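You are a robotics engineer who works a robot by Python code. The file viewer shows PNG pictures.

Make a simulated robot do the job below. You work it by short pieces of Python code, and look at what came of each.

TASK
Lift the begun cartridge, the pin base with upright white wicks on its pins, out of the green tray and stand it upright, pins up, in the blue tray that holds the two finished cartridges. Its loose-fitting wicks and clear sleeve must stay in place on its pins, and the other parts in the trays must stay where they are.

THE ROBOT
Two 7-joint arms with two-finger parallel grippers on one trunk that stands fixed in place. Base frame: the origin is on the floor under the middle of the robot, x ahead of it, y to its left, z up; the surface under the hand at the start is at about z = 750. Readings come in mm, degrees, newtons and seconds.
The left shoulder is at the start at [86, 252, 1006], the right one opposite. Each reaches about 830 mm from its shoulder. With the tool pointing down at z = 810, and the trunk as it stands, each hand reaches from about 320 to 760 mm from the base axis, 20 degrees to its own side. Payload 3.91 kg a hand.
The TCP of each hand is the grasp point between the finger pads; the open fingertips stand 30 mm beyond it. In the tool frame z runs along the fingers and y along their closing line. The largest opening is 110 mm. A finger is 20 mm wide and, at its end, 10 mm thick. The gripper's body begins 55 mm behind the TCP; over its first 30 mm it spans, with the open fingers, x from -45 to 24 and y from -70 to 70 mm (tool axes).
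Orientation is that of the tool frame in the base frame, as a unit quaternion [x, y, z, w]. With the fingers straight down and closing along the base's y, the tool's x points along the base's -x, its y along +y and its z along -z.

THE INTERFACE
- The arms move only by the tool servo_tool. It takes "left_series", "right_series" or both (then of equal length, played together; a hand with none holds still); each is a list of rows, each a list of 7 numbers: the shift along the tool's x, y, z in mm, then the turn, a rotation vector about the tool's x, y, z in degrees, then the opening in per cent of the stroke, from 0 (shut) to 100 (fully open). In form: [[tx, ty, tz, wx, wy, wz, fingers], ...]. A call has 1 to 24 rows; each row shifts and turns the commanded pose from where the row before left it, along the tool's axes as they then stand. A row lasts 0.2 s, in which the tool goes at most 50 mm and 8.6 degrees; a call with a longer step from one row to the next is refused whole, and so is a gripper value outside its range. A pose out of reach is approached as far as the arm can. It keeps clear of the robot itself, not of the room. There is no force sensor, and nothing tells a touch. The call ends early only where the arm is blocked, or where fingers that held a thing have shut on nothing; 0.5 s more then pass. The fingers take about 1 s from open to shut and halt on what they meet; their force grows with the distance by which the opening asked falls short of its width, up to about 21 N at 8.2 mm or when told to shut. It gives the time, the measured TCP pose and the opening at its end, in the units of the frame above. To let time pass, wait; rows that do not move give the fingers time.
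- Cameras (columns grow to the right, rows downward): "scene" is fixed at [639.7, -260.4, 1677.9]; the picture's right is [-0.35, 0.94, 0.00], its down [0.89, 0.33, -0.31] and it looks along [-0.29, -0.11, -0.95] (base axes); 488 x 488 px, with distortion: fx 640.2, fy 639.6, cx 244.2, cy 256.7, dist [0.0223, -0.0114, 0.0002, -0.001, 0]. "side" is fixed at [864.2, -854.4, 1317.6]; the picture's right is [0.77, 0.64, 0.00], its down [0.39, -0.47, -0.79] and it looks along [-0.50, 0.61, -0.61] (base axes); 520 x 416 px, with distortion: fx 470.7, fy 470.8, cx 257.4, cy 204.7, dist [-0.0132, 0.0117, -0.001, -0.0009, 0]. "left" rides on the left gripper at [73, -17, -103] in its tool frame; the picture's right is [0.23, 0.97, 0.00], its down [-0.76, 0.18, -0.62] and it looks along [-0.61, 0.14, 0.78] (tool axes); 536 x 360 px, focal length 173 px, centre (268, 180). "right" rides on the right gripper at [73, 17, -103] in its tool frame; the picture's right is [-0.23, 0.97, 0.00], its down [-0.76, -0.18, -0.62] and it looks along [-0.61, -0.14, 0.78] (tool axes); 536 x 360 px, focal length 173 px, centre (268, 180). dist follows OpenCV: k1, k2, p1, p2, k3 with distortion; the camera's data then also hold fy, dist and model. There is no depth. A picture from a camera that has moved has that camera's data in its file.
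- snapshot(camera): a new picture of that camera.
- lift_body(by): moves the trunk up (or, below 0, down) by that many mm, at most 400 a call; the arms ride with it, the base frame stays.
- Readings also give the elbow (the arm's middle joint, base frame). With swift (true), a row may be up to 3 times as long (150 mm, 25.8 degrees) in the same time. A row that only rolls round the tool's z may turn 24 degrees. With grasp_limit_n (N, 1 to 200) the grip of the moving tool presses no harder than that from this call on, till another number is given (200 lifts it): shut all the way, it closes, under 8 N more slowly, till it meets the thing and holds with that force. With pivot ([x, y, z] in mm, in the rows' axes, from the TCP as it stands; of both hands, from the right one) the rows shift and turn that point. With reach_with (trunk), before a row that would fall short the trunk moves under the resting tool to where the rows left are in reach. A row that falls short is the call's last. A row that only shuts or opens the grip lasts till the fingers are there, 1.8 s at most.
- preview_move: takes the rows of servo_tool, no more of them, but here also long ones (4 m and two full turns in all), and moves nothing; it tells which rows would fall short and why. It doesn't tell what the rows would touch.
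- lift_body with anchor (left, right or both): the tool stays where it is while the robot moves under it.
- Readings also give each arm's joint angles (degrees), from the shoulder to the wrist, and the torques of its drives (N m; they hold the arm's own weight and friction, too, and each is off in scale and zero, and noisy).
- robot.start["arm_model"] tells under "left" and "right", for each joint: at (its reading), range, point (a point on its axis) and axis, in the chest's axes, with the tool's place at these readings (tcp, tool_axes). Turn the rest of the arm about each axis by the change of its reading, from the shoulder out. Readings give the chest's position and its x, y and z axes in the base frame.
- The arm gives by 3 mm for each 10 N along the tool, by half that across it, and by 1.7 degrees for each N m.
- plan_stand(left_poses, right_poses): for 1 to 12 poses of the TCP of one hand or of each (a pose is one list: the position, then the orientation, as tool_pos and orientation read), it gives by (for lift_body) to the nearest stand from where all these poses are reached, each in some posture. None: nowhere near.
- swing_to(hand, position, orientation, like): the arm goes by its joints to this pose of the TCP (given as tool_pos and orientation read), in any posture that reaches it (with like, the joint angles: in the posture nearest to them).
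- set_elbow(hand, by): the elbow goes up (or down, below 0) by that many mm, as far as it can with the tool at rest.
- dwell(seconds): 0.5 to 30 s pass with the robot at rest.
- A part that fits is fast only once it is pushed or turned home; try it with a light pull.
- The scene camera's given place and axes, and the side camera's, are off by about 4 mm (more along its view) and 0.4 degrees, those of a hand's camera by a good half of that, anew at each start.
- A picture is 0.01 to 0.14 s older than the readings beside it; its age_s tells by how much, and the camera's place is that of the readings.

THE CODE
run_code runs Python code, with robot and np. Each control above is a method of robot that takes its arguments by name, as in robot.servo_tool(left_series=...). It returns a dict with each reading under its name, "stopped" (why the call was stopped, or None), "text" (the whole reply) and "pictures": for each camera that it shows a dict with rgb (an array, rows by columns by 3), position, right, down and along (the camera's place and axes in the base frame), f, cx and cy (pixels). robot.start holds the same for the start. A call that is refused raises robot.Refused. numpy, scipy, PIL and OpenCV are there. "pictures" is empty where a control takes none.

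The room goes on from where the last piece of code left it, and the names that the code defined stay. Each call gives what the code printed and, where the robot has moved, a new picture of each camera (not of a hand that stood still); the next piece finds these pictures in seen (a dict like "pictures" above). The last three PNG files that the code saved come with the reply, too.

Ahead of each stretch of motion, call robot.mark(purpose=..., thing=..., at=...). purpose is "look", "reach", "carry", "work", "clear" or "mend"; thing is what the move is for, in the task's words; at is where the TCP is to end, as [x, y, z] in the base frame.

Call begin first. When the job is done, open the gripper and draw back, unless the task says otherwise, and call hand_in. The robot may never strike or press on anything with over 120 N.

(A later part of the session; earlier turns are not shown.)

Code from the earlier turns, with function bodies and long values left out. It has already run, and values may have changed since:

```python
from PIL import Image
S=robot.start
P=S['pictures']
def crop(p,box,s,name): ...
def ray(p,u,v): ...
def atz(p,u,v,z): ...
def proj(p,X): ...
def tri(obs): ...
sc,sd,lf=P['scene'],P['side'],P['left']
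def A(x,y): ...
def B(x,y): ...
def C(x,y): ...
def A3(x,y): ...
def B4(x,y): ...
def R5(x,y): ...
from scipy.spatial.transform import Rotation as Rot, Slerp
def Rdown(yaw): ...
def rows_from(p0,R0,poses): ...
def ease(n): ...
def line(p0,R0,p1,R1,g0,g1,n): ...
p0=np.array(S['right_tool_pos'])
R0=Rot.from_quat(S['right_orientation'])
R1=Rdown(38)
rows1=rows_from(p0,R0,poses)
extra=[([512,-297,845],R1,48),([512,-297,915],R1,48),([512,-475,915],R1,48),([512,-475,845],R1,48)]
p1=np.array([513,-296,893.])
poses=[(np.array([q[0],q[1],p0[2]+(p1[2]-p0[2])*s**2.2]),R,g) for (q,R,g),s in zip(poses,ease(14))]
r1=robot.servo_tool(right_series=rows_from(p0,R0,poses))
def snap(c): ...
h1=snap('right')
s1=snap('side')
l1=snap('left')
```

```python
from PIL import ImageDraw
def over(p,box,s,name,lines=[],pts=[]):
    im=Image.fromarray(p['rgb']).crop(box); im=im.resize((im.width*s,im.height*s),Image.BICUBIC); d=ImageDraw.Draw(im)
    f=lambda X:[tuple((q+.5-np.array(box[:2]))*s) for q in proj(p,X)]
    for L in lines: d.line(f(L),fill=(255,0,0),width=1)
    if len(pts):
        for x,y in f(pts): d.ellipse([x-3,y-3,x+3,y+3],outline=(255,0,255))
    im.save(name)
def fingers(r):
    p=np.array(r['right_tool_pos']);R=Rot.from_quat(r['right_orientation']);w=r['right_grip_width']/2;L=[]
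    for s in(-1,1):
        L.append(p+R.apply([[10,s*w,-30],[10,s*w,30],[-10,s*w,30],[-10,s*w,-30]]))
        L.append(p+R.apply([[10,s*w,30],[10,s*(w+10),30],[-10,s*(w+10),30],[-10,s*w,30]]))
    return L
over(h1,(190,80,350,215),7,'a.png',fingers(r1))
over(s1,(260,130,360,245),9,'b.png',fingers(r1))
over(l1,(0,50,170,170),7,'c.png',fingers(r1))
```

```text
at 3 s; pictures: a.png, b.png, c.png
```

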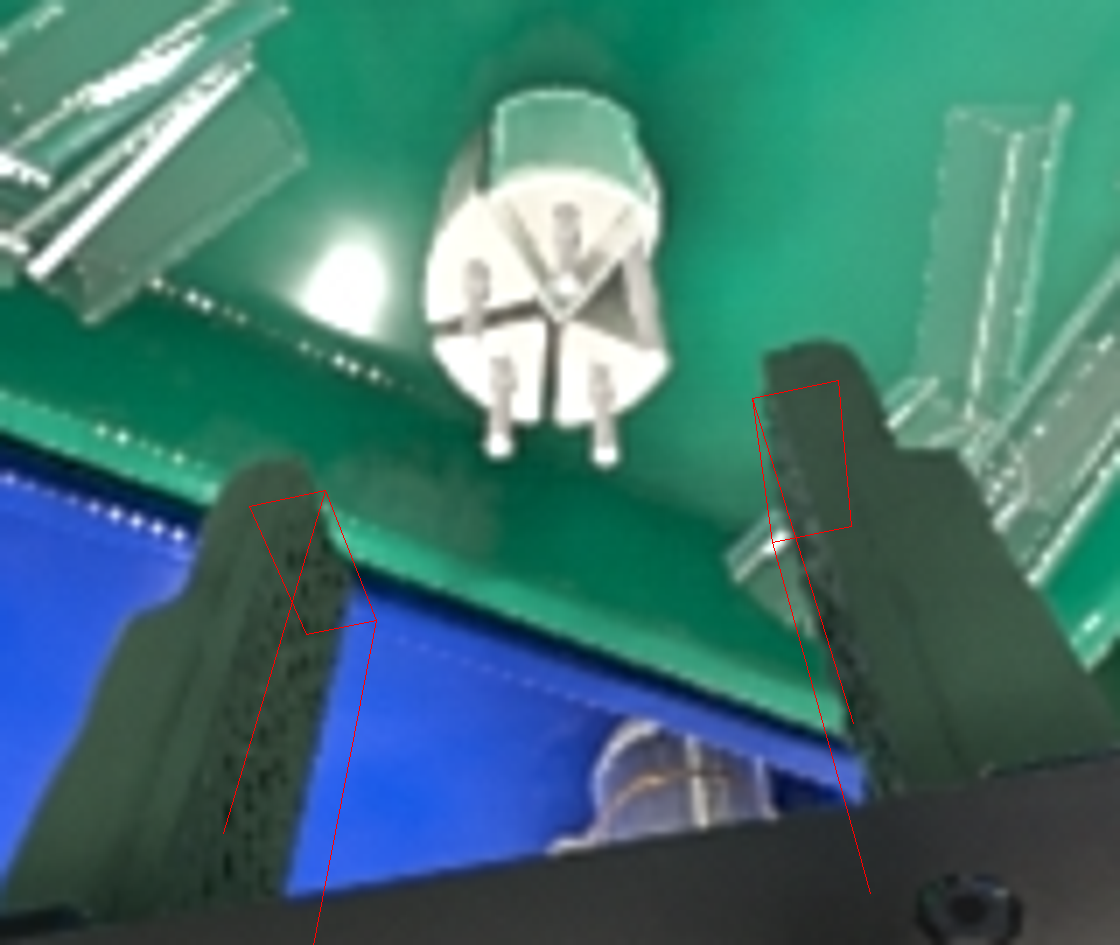

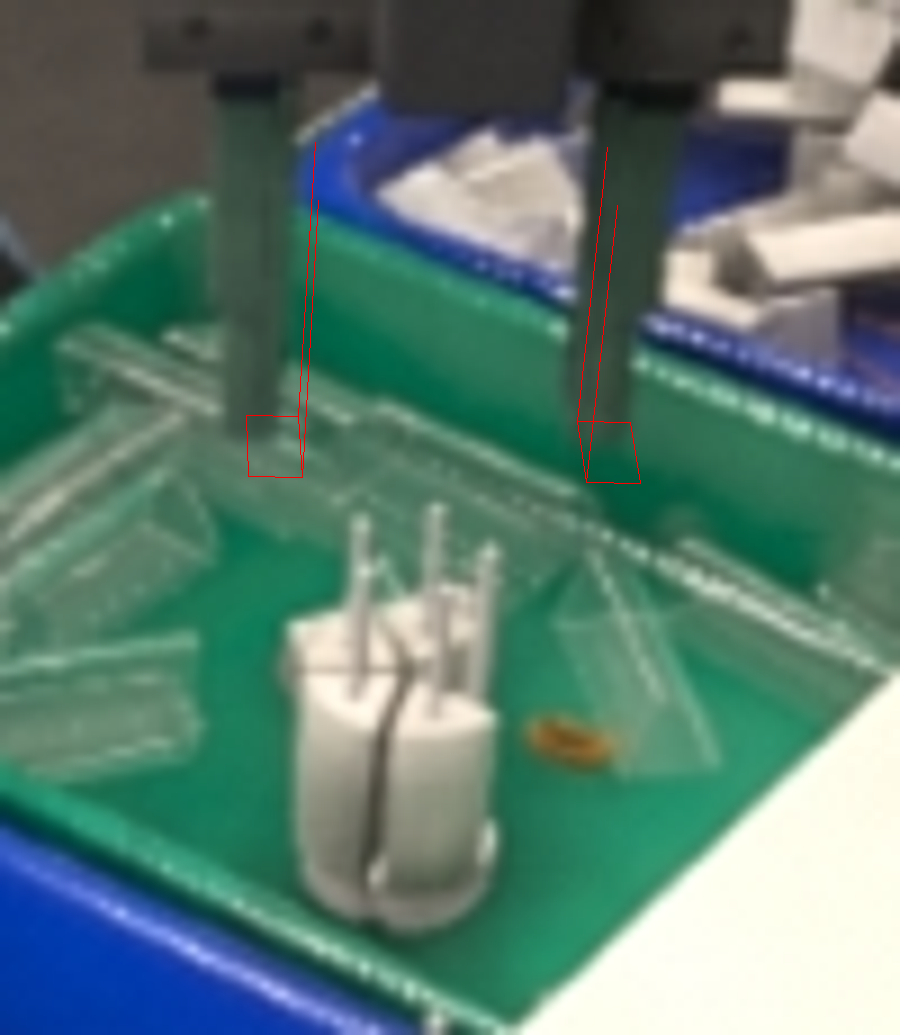

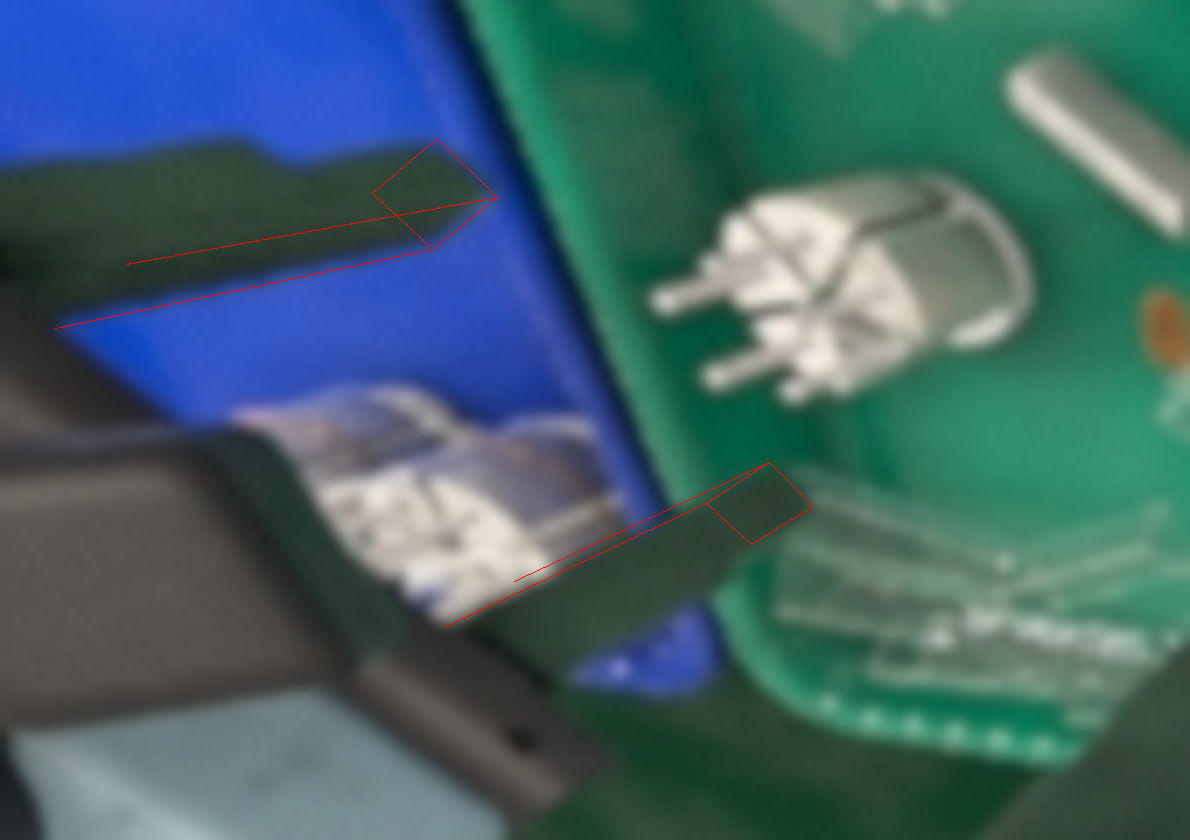

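```python
crop(h1,(243,88,293,152),18,'a.png')
g=h1['rgb'][88:152,243:293].astype(float); g=np.clip((g-170)/85,0,1)*255
Image.fromarray(g.astype('uint8')).resize((900,1152),Image.BICUBIC).save('b.png')
crop(sd,(80,20,200,125),9,'c.png')
```

```text
at 3 s; pictures: a.png, b.png, c.png
```

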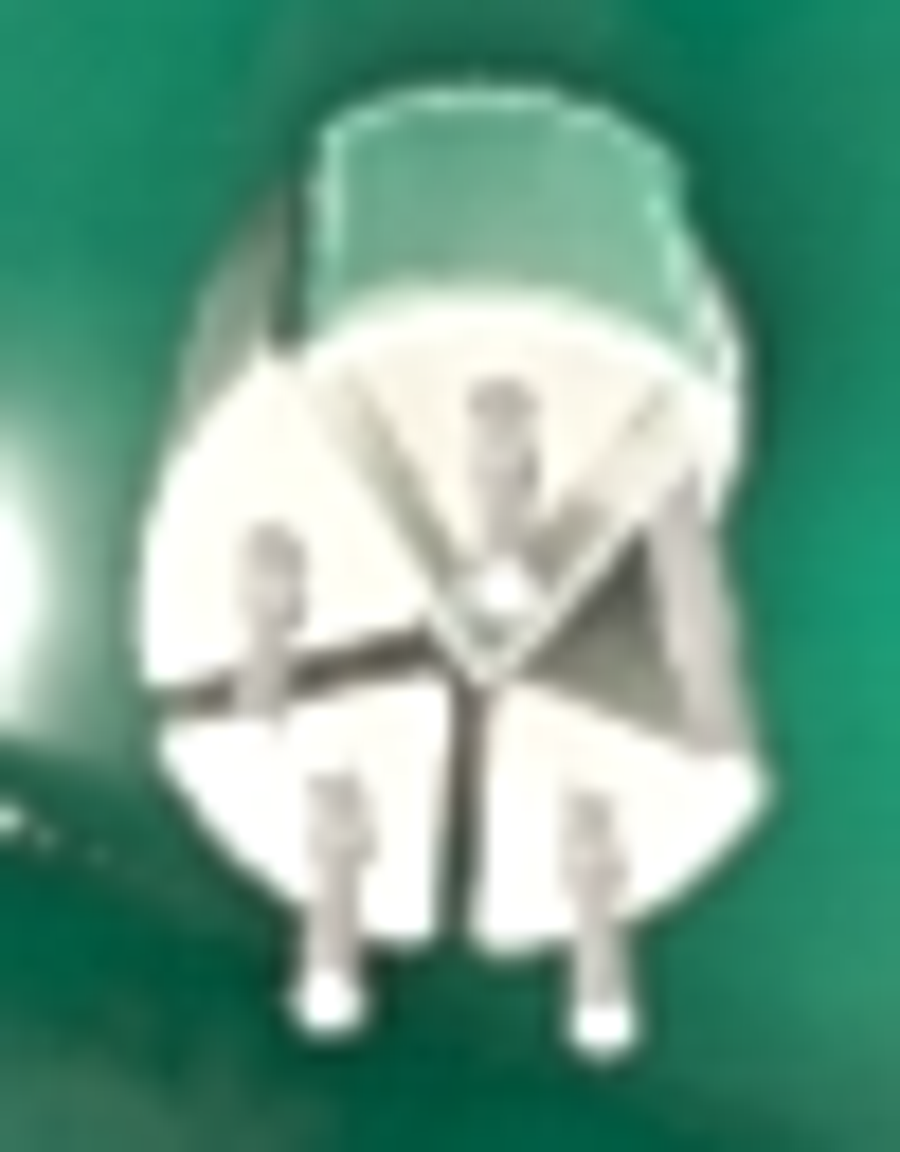

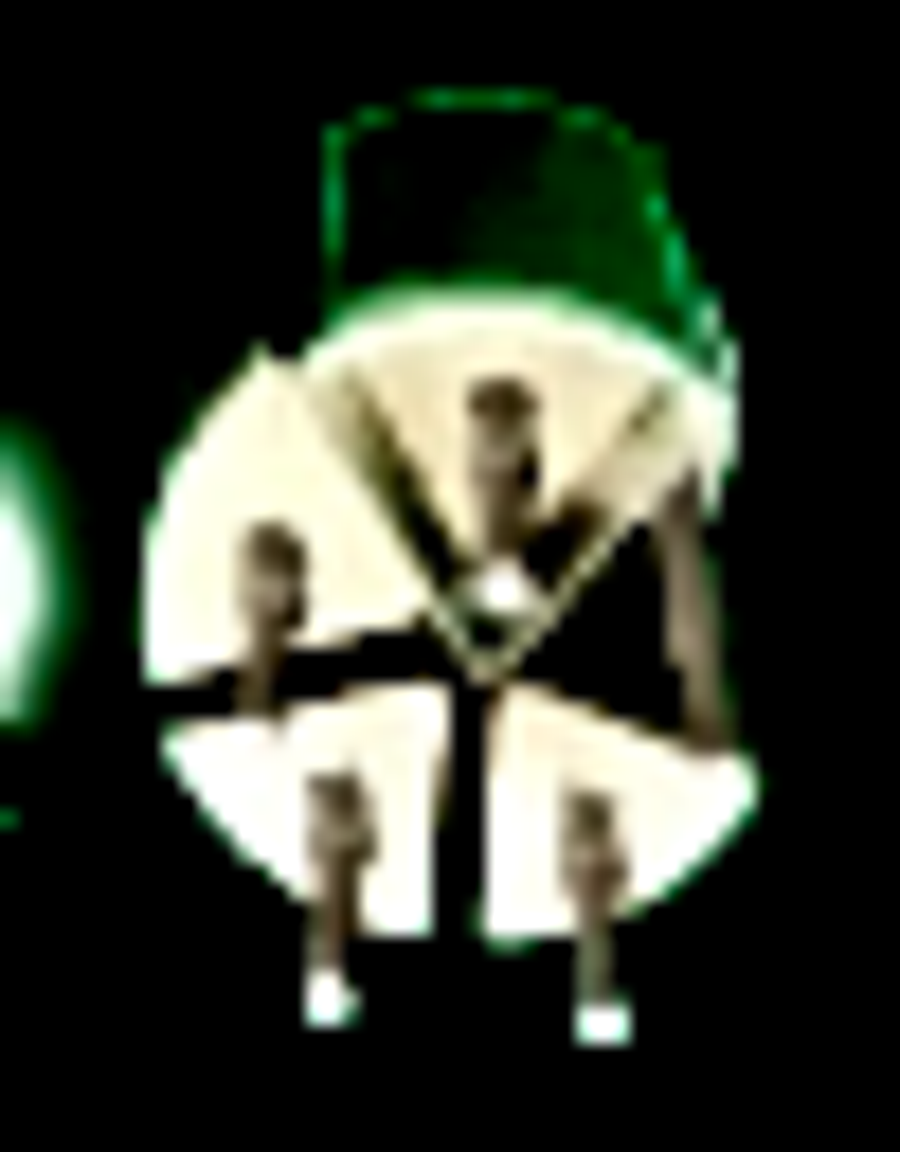

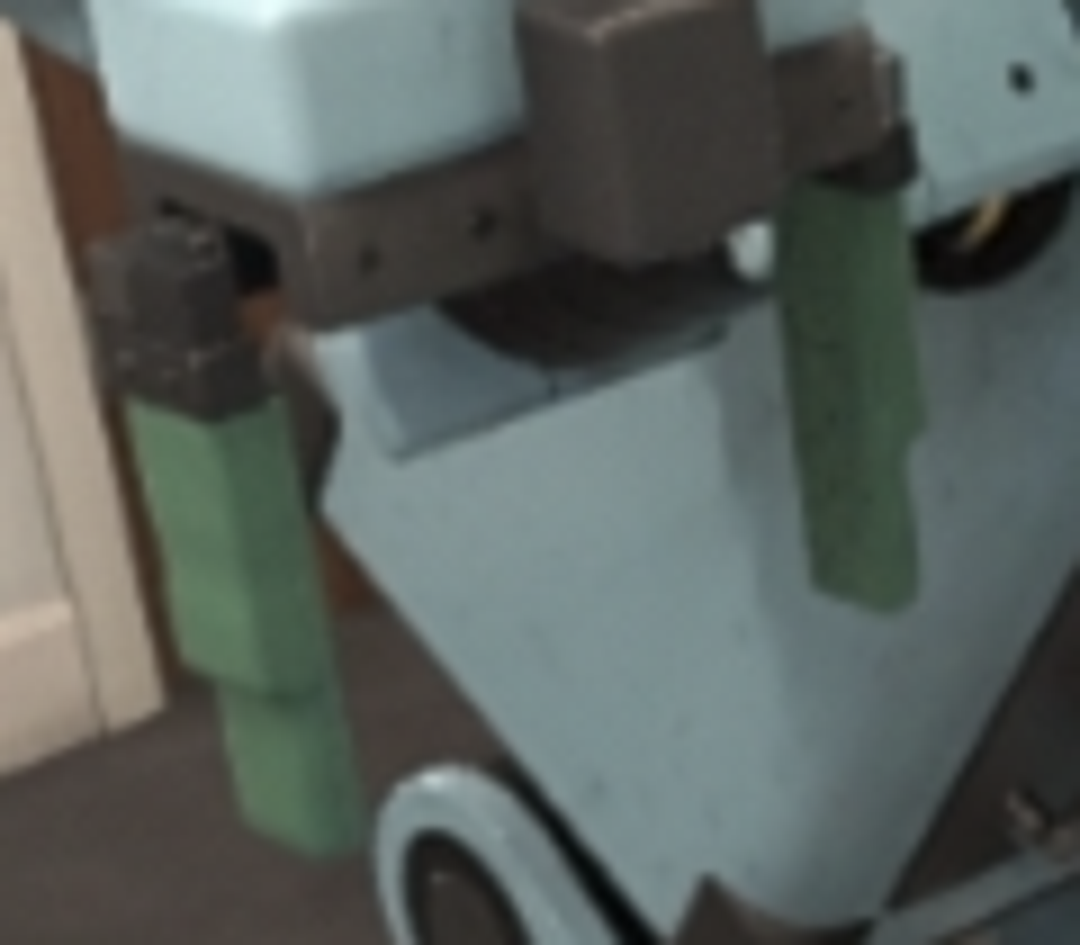

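```python
from scipy.optimize import least_squares
def px(o,s,x,y): return np.array([o[0]+x/s-.5,o[1]+y/s-.5])
def adj(p,e):
    M=np.stack([p['right'],p['down'],p['along']],1); q=dict(p)
    q['position']=p['position']+M@e[:3]; M2=M@Rot.from_rotvec(np.radians(e[3:])).as_matrix()
    q['right'],q['down'],q['along']=M2.T; return q
CI={'scene':0,'side':1,'left':2,'right':3}
obs=[] # cam,pic,kind,arg,uv,sigma
def add(cam,pic,o,s,L):
    for kind,arg,x,y,sg in L: obs.append((cam,pic,kind,arg,px(o,s,x,y),sg))
# pin index k: angle yaw+72k ; 0 bare,1 sleeve,2 (182),3 (254),4 (326)
add('side',sd,(280,180),18,[('top',3,368,240,.4),('top',2,360,147,.4),('top',1,514,122,.4),('top',0,620,203,.4),('top',4,527,280,.7),('wk',3,350,485,.5),('wk',4,510,525,.5),('ring',0,778,585,.4),('apex',0,403,220,1.5)][:-1])
add('left',lf,(86,68),16,[('top',3,137,398,.4),('top',2,235,320,.5),('top',1,385,465,1.5),('top',0,430,606,.4),('top',4,257,573,.4),('wk',2,460,262,.7),('wk',1,625,378,.7)])
add('left',lf,(70,40),8,[('ring',0,773,455,.5)])
add('right',h1,(243,88),18,[('top',3,327,1003,.4),('top',2,260,735,1),('top',1,499,592,.4),('top',0,725,775,1),('top',4,604,1025,.4),('wk',3,340,797,.6),('wk',2,275,550,.6),('wk',1,503,405,.6),('wk',4,588,817,.6)])
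add('scene',sc,(228,342),20,[('top',3,303,275,.6),('top',2,525,200,.6),('top',1,665,388,.6),('top',0,525,588,.6),('top',4,303,512,.6),('wk',3,298,335,.5),('wk',2,520,258,.5),('wk',1,660,455,.5),('wk',4,297,572,.5),('base',0,512,725,.6)])
add('scene',sc,(200,310),8,[('ring',0,688,617,.4)])
im=h1['rgb'][55:80,280:306].astype(int); m=(im[...,0]>im[...,1]); yy,xx=np.nonzero(m); print('ring hand',xx.mean()+280,yy.mean()+55)
obs.append(('right',h1,'ring',0,np.array([xx.mean()+280,yy.mean()+55]),.5))
add('right',h1,(190,80),7,[('f',(r1,1,1),764,355,.7),('f',(r1,-1,1),778,490,2),('f',(r1,1,-1),305,458,.8),('f',(r1,-1,-1),358,577,.8)])
add('side',s1,(260,130),9,[('f',(r1,-1,-1),278,438,.5),('f',(r1,-1,1),572,445,.5)])
add('left',l1,(0,50),7,[('f',(r1,1,-1),495,190,.7),('f',(r1,-1,-1),432,242,.9),('f',(r1,1,1),775,466,.7)])
add('side',sd,(80,20),9,[('f',(S,-1,-1),365,845,.8),('f',(S,-1,1),885,615,.8),('f',(S,1,1),815,587,.8)])
def pt(x,kind,arg):
    cx,cy,yaw,rad,zt,zw,zb=x[24:31]
    if kind in('top','wk','base'):
        a=np.radians(yaw+72*arg); return np.array([cx+rad*np.cos(a),cy+rad*np.sin(a),{'top':zt,'wk':zw,'base':zb}[kind]])
    if kind=='ring': return x[31:34]
    r,sx,sy=arg; fx,fy,fz,dw,hw=x[34:39]
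    return np.array(r['right_tool_pos'])+Rot.from_quat(r['right_orientation']).apply([fx+sx*(10+hw),fy+sy*(r['right_grip_width']/2+dw),30+fz])
sig=np.r_[[3,3,5,.3,.3,.3]*2,[2,2,3,.2,.2,.2]*2]
def res(x):
    out=[(proj(adj(p,x[6*CI[c]:6*CI[c]+6]),pt(x,k,a))[0]-uv)/sg for c,p,k,a,uv,sg in obs]
    return np.r_[np.concatenate(out),x[:24]/sig,x[34:39]/1.]
x0=np.r_[np.zeros(24),513,-297,38,13.5,830,805,760,517,-243,757,np.zeros(5)]
def fit():
    global X
    so=least_squares(res,x0);X=so.x;C_=np.sqrt(np.diag(np.linalg.inv(so.jac.T@so.jac)))
    print('cost',so.cost,len(obs));print(X[:24].reshape(4,6));print('cart',X[24:31],C_[24:31]);print('ring',X[31:34],'fing',X[34:39])
    for o,r in zip(obs,so.fun[:2*len(obs)].reshape(-1,2)):
        if np.abs(r).max()>1.5: print(o[0],o[2],o[3] if o[2]!='f' else o[3][1:],r*o[5])
fit()
def cal(c,p): return adj(p,X[6*CI[c]:6*CI[c]+6])
H=cal('right',h1);D=cal('side',sd)
for z in (808,812,816,820): print(z,'apex',atz(H,*px((243,88),18,485,680),z),'side',atz(D,*px((280,180),18,403,220),z), 'cornerL',atz(H,*px((243,88),18,285,385),z))
```

```text
ring hand 293.7051282051282 67.16025641025641
cost 15.565139857708704 49
[[ 0.8  0.9 -0.7 -0.3  0.1  0. ]
 [ 1.4  2.8 -0.5 -0.3  0.1 -0.3]
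 [ 0.5  0.4 -1.3 -0.1 -0.   0.1]
 [ 0.6  3.5  4.5 -0.1  0.  -0. ]]
cart [ 514.3 -295.    38.4   13.5  833.2  803.8  762.1] [0.9 0.9 0.5 0.1 1.1 1.2 7. ]
ring [ 519.8 -239.4  754.2] fing [ 0.4 -0.2  0.1  1.1 -0.7]
left top 1 [ 2.6 -0.9]
808 apex [ 515.  -295.9  808. ] side [ 492.1 -273.7  808. ] cornerL [ 496.9 -284.9  808. ]
812 apex [ 514.3 -294.5  812. ] side [ 495.  -278.3  812. ] cornerL [ 496.7 -283.8  812. ]
816 apex [ 513.6 -293.1  816. ] side [ 498.  -282.8  816. ] cornerL [ 496.4 -282.6  816. ]
820 apex [ 513.  -291.7  820. ] side [ 500.9 -287.4  820. ] cornerL [ 496.1 -281.5  820. ]
at 3 s; pictures: none, as the robot has not moved
```

```python
def pose(r): return np.array(r['right_tool_pos']),Rot.from_quat(r['right_orientation'])
p,R=pose(r1);RG=Rdown(38.4);pg=np.array([515.3,-294.2,849.5])
robot.mark(purpose='reach',thing='begun cartridge',at=pg.tolist())
r2=robot.servo_tool(right_series=rows_from(p,R,line(p,R,pg,RG,48,40,6)))
print({k:r2[k] for k in('stopped','right_tool_pos','right_orientation','right_grip_width')})
h2=snap('right');s2=snap('side');l2=snap('left')
tops=[pt(X,'top',k) for k in range(5)]
over(cal('right',h2),(200,90,340,215),8,'a.png',fingers(r2),tops)
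over(cal('side',s2),(260,140,360,245),9,'b.png',fingers(r2),tops)
over(cal('left',l2),(40,50,170,150),8,'c.png',fingers(r2),tops)
```

```text
{'stopped': None, 'right_tool_pos': [515.8, -293.9, 849.4], 'right_orientation': [0.435, 0.901, 0.002, 0.001], 'right_grip_width': 45.3}
at 5 s; pictures: scene, right, side, a.png, b.png, c.png
```

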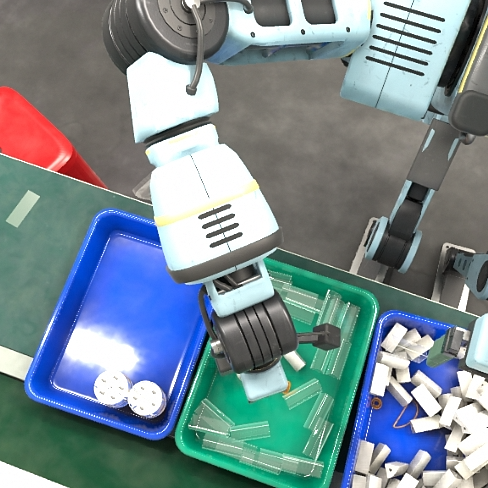

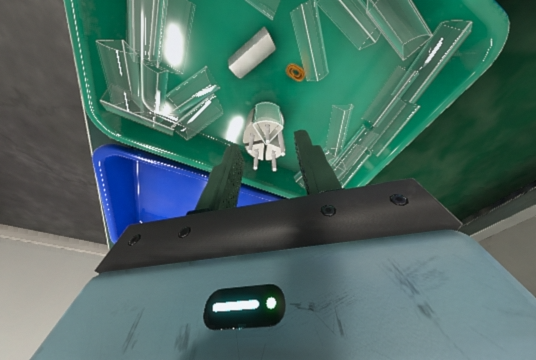

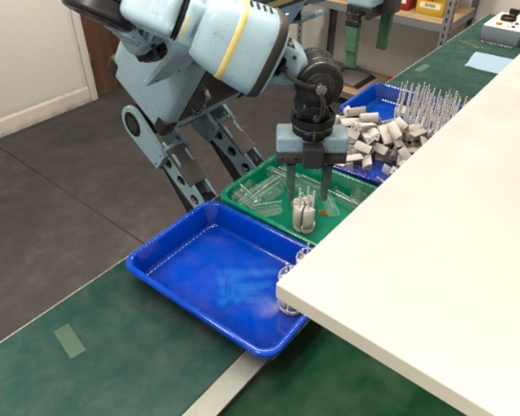

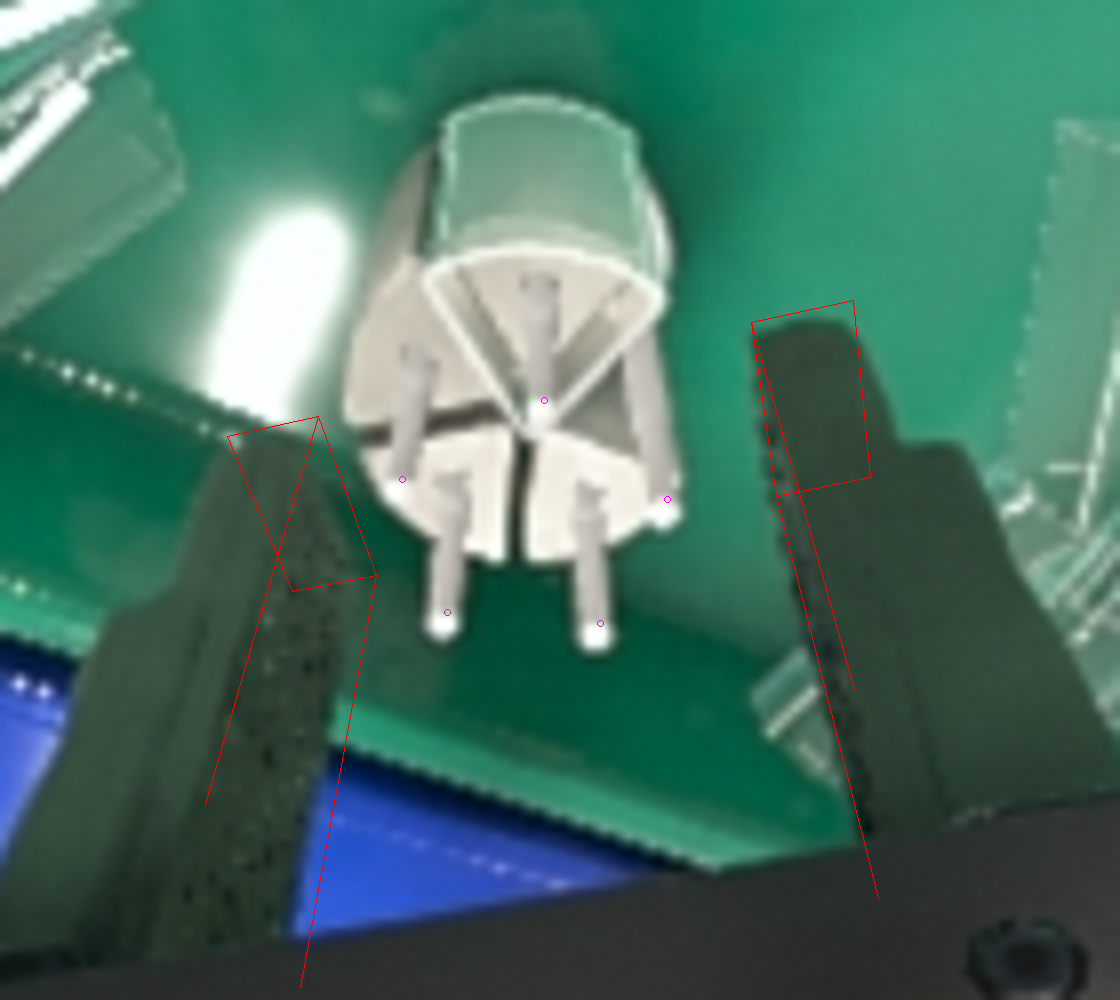

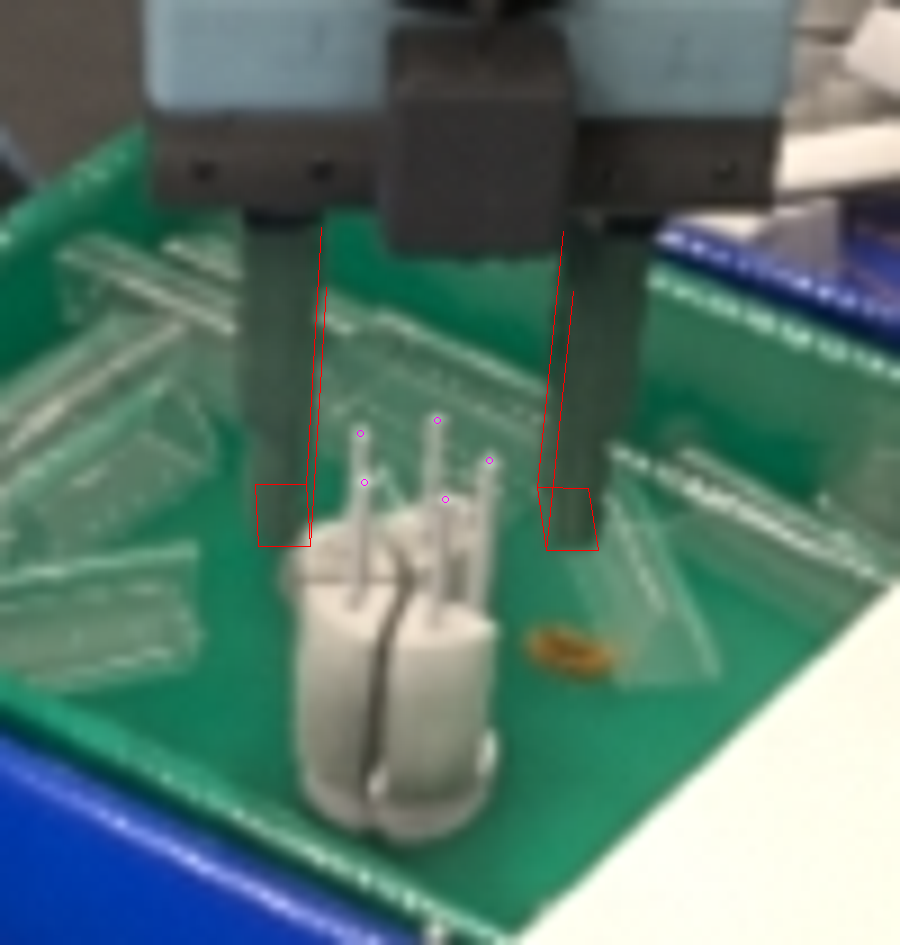

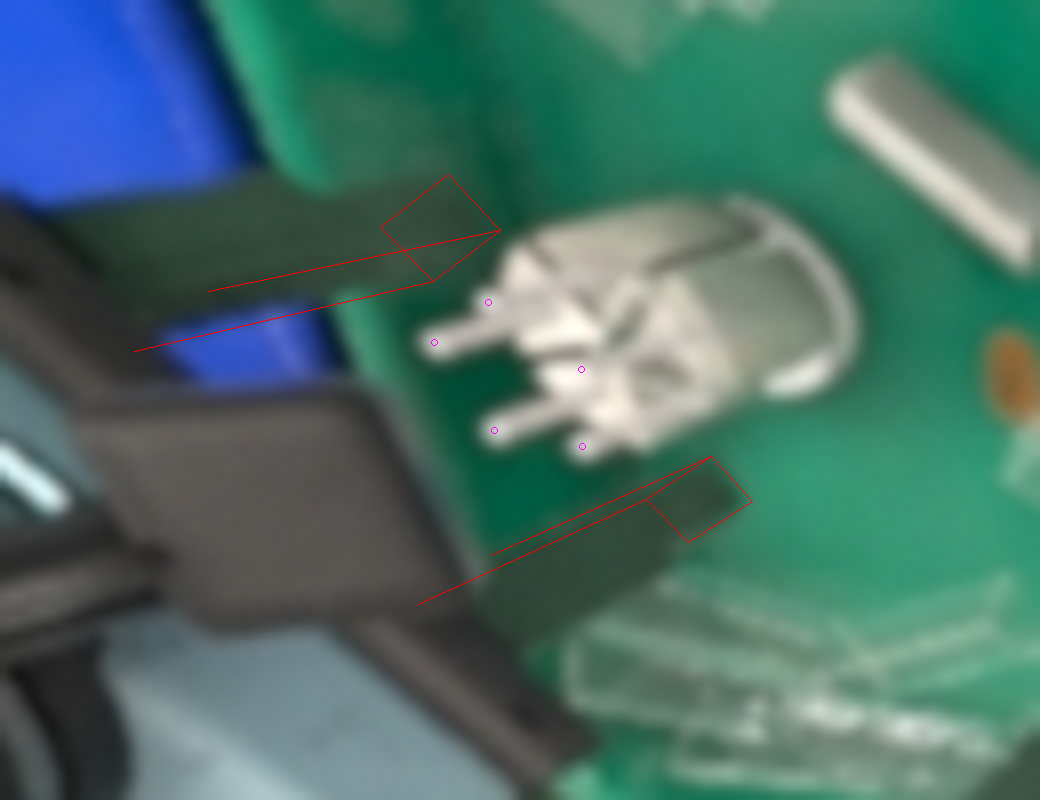

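```python
obs=[o for o in obs if not(o[0]=='left' and o[2]=='top' and o[3]==1)]
add('right',h2,(200,90),8,[('top',3,442,624,.5),('top',2,398,490,.6),('top',1,540,411,.5),('top',0,662,512,.5),('top',4,594,635,.5),('wk',3,455,487,.7),('wk',2,417,355,.7),('wk',1,538,285,.7),('wk',4,587,495,.7),('f',(r2,1,1),755,333,.7),('f',(r2,1,-1),305,433,1),('f',(r2,-1,-1),358,570,1)])
add('side',s2,(260,140),9,[('f',(r2,-1,1),548,546,.6)])
fit()
p,R=pose(r2)
for k in range(5): print(k,R.inv().apply(pt(X,'top',k)-p))
H1=cal('right',h1);H2=cal('right',h2);D=cal('side',sd)
cL=tri([(H2,*px((200,90),8,425,277)),(D,*px((280,180),18,403,220))]);print('sleeve corner',cL,R.inv().apply(cL[0]-p))
print('cornerR',R.inv().apply(atz(H2,*px((200,90),8,662,297),cL[0][2])-p))
Cs=cal('scene',sc)
print('finished',atz(Cs,*A3(332,622)[1:],815),atz(Cs,*A3(437,655)[1:],815))
print('blue floor',[atz(Cs,*A3(*a)[1:],753) for a in[(335,155),(648,250),(150,620),(495,735)]])
print('rim',tri([(Cs,*A3(675,200)[1:]),(D,*B4(405,330)[1:])]),tri([(Cs,*A3(90,640)[1:]),(D,*B4(615,930)[1:])]))
```

```text
cost 24.649174122576735 61
[[ 1.   1.   0.8 -0.3  0.1  0. ]
 [ 1.4  2.6 -0.3 -0.3  0.1 -0.3]
 [-0.6  0.2 -0.5 -0.1 -0.1  0. ]
 [ 1.2  2.6  6.2 -0.4 -0.1 -0.1]]
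cart [ 514.3 -295.2   38.3   13.4  834.1  804.9  762.9] [0.8 0.8 0.4 0.1 1.  1.1 7. ]
ring [ 519.9 -240.1  755.5] fing [ 0.3 -0.3 -0.4  0.8 -1. ]
0 [-0.1 11.3 15.4]
1 [12.7  2.1 15.3]
2 [  7.8 -12.9  15.2]
3 [ -7.9 -12.9  15.2]
4 [-12.8   2.   15.3]
sleeve corner (array([ 497.3, -282.6,  816.3]), [array([ 0.4, -0. ]), array([-0.2, -0. ])]) [20.4 -7.6 33. ]
cornerR [13.2 14.5 33.1]
finished [ 607.7 -459.1  815. ] [ 605.  -410.1  815. ]
blue floor [array([ 388.9, -567.9,  753. ]), array([ 381.3, -399.4,  753. ]), array([ 633.9, -554.5,  753. ]), array([ 626.8, -381.3,  753. ])]
rim (array([ 367.3, -388.2,  792.3]), [array([0.5, 2.6]), array([-2. , -0.7])]) (array([ 647.2, -567.1,  788.2]), [array([-0.2, -3.6]), array([3.6, 1.1])])
at 5 s; pictures: none, as the robot has not moved
```

```python
r3=robot.servo_tool(right_series=[[0,0,0,0,0,0,0]],grasp_limit_n=7)
print({k:r3[k] for k in('stopped','right_tool_pos','right_orientation','right_grip_width')})
h3=snap('right');s3=snap('side');l3=snap('left')
tops=[pt(X,'top',k) for k in range(5)]
over(cal('right',h3),(200,90,340,215),8,'a.png',[],tops)
over(cal('side',s3),(260,140,360,245),9,'b.png',[],tops)
over(cal('left',l3),(40,50,170,150),8,'c.png',[],tops)
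```

```text
{'stopped': None, 'right_tool_pos': [515.9, -293.8, 849.8], 'right_orientation': [0.435, 0.901, 0.001, 0.001], 'right_grip_width': 26.3}
at 7 s; pictures: scene, right, side, a.png, b.png, c.png
```

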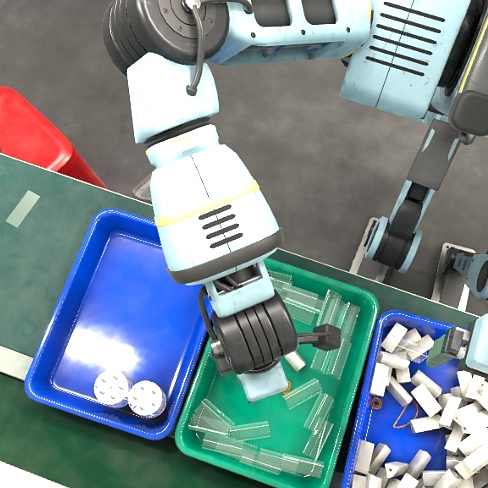

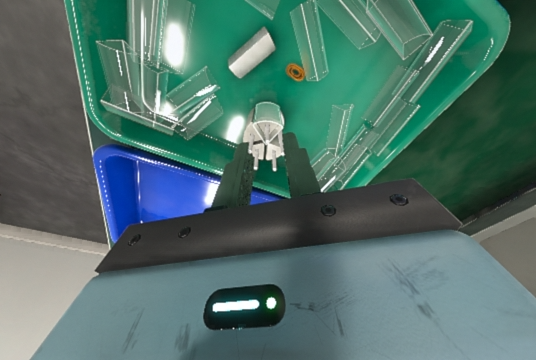

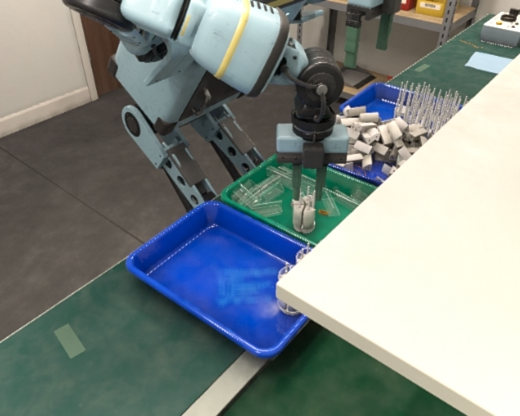

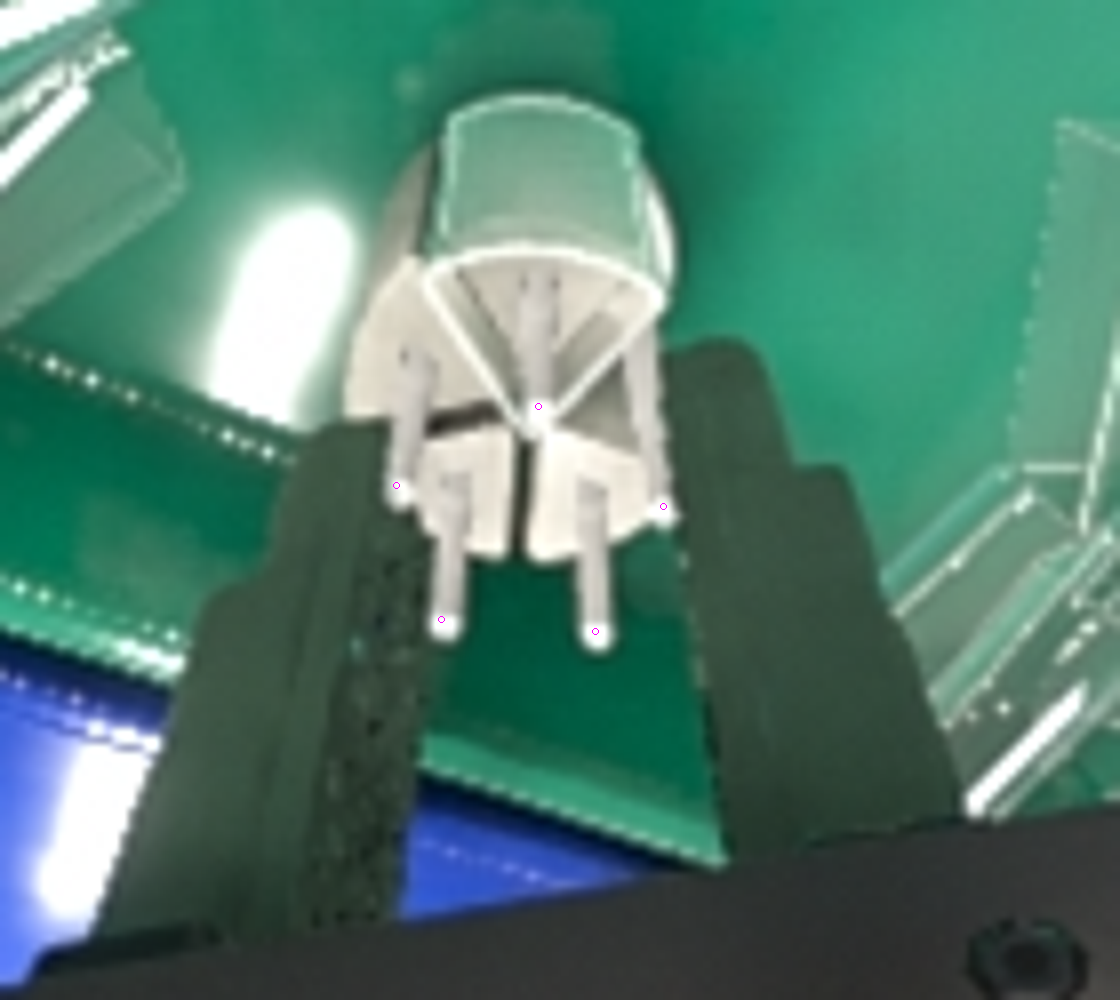

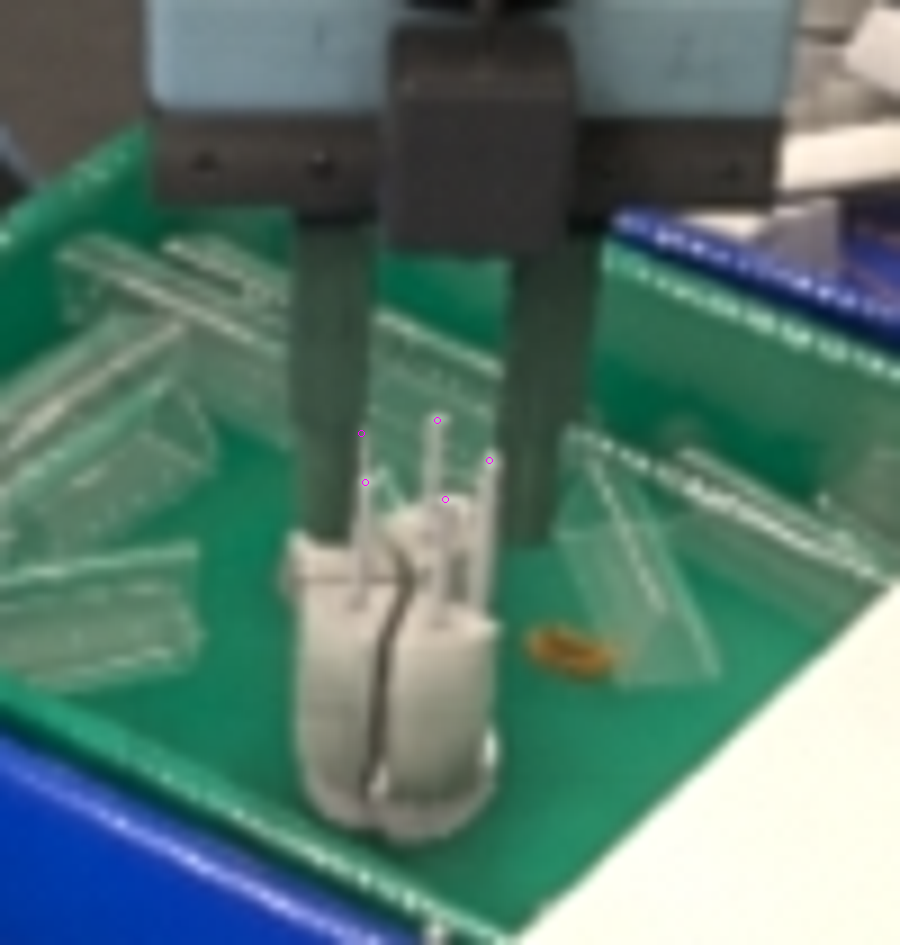

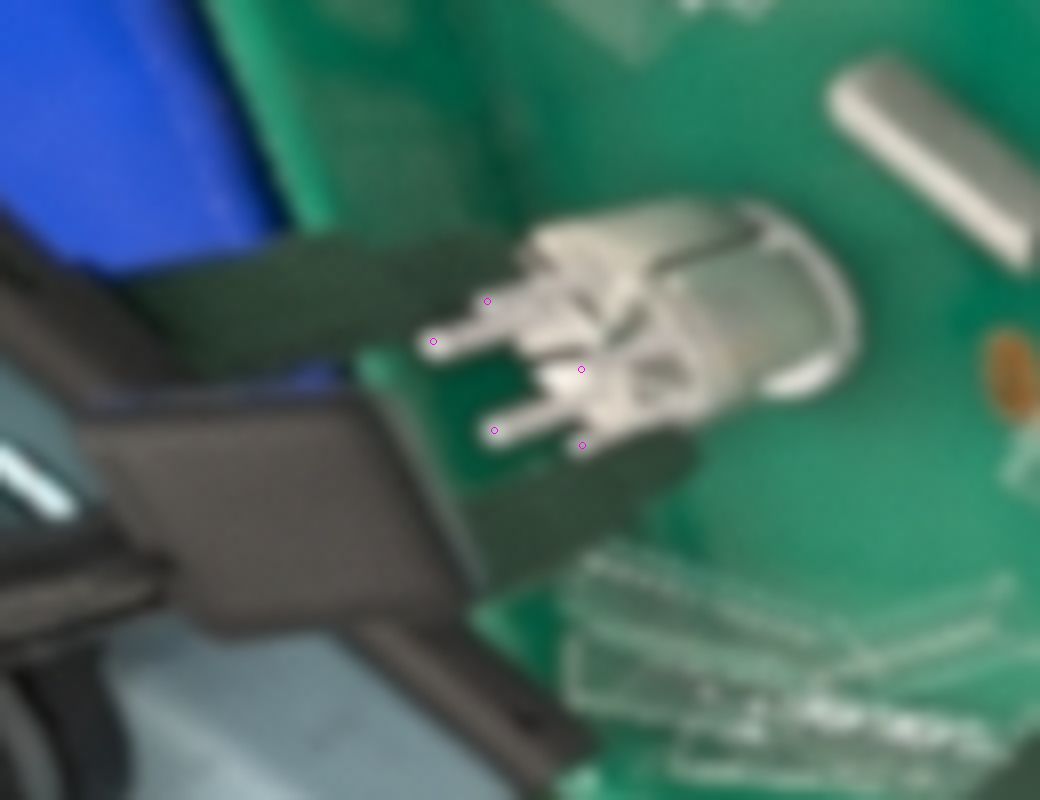

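```python
p,R=pose(r3);zg=p[2]
place=np.array([525,-472,zg])
robot.mark(purpose='carry',thing='begun cartridge',at=place.tolist())
r4=robot.servo_tool(right_series=rows_from(p,R,line(p,R,p+[0,0,70],R,0,0,8)))
print({k:r4[k] for k in('stopped','right_tool_pos','right_orientation','right_grip_width')})
h4=snap('right');s4=snap('side');l4=snap('left')
crop(h4,(200,90,340,215),8,'a.png')
crop(s4,(260,140,360,245),9,'b.png')
crop(l4,(20,50,170,150),7,'c.png')
```

```text
{'stopped': None, 'right_tool_pos': [516.6, -293.0, 918.4], 'right_orientation': [0.435, 0.901, 0.002, 0.001], 'right_grip_width': 26.3}
at 9 s; pictures: scene, right, side, a.png, b.png, c.png
```

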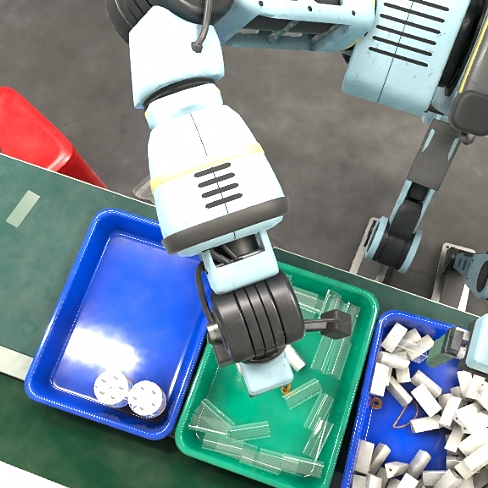

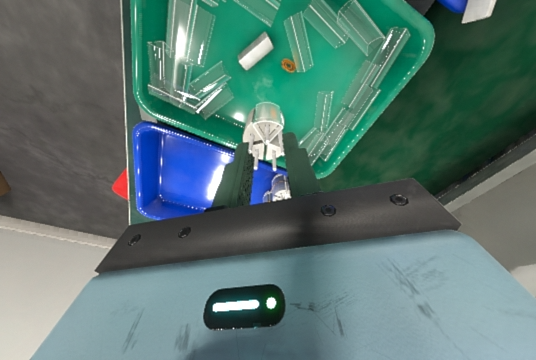

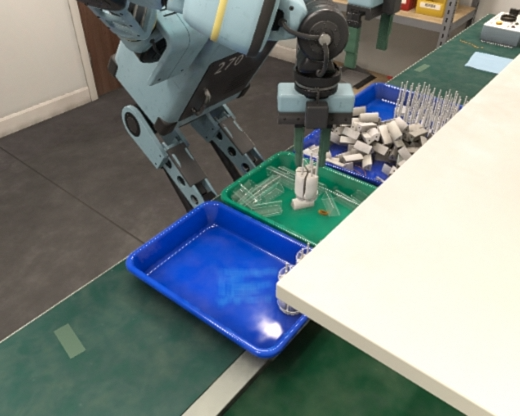

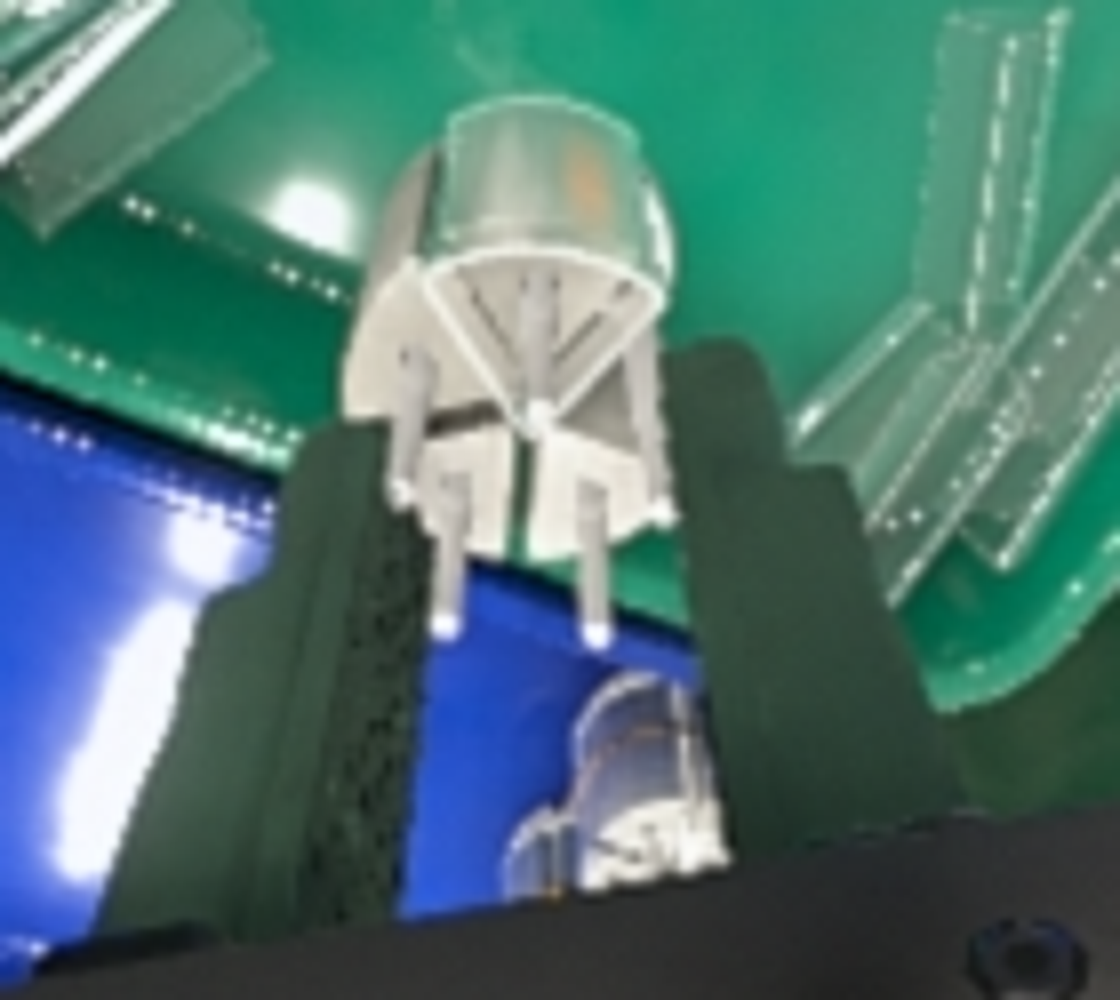

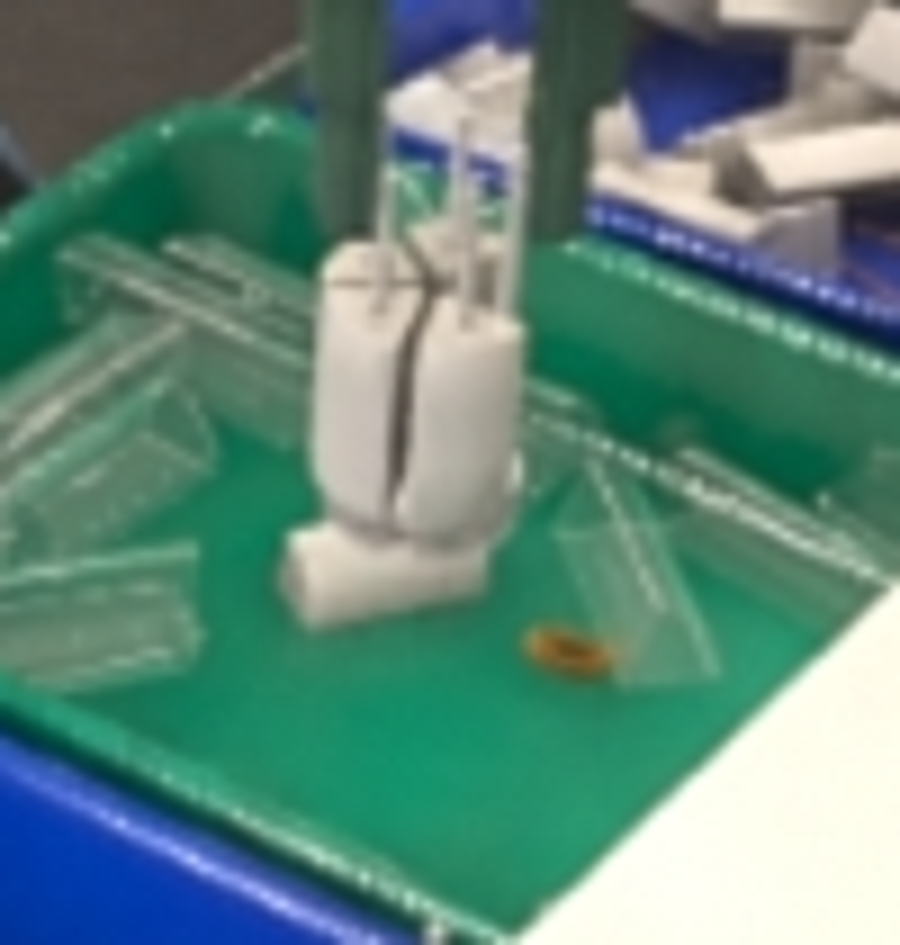

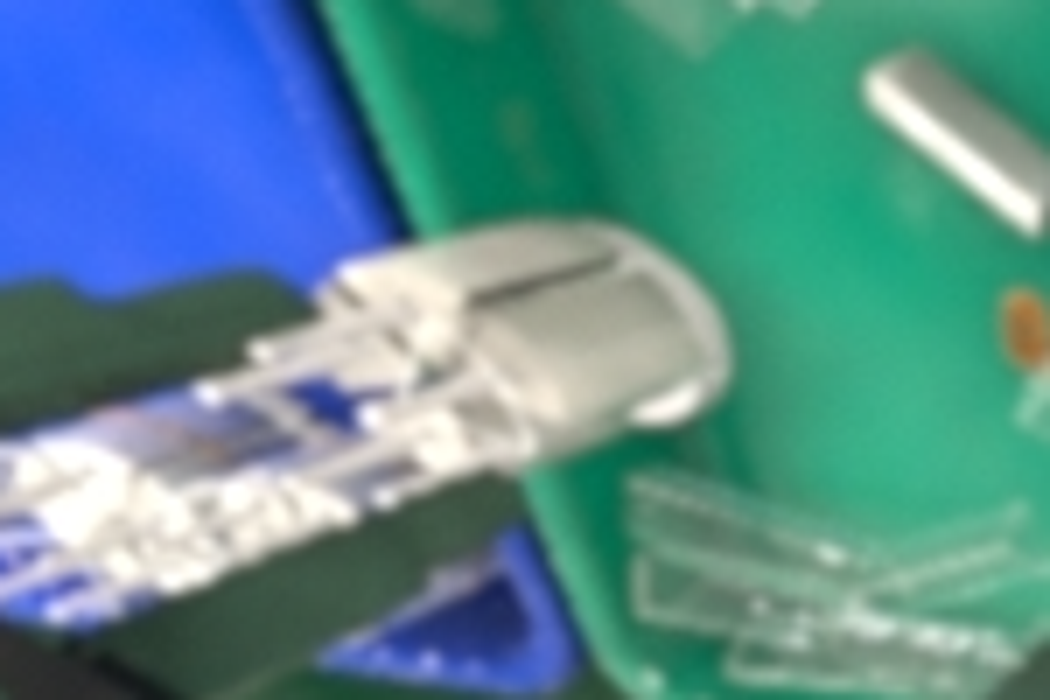

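```python
p,R=pose(r4)
ss=lambda t:(lambda u:u*u*(3-2*u))(np.clip(t,0,1))
n=18;poses=[]
for i in range(1,n+1):
    a=ss(i/12);b=ss((i-8)/10)
    poses.append((np.r_[p[:2]+(place[:2]-p[:2])*a,p[2]+(zg+3-p[2])*b],R,0))
print(np.array([q for q,_,_ in poses]))
r5=robot.servo_tool(right_series=rows_from(p,R,poses))
print({k:r5[k] for k in('stopped','right_tool_pos','right_orientation','right_grip_width','right_joint torques')})
h5=snap('right');s5=snap('side')
crop(h5,(200,90,340,215),8,'a.png')
crop(s5,(205,195,305,305),9,'b.png')
```

```text
[[ 516.8 -296.5  918.4]
 [ 517.2 -306.3  918.4]
 [ 517.9 -321.   918.4]
 [ 518.8 -339.4  918.4]
 [ 519.8 -360.3  918.4]
 [ 520.8 -382.5  918.4]
 [ 521.8 -404.7  918.4]
 [ 522.8 -425.6  918.4]
 [ 523.7 -444.   916.6]
 [ 524.4 -458.7  911.6]
 [ 524.8 -468.5  904.2]
 [ 525.  -472.   895.3]
 [ 525.  -472.   885.6]
 [ 525.  -472.   875.9]
 [ 525.  -472.   867. ]
 [ 525.  -472.   859.6]
 [ 525.  -472.   854.6]
 [ 525.  -472.   852.8]]
{'stopped': None, 'right_tool_pos': [523.9, -472.6, 853.9], 'right_orientation': [0.435, 0.901, 0.002, 0.001], 'right_grip_width': 26.3, 'right_joint torques': [12.73, 9.37, 7.93, -2.83, 0.04, -0.03, -0.04]}
at 13 s; pictures: scene, right, side, a.png, b.png
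```

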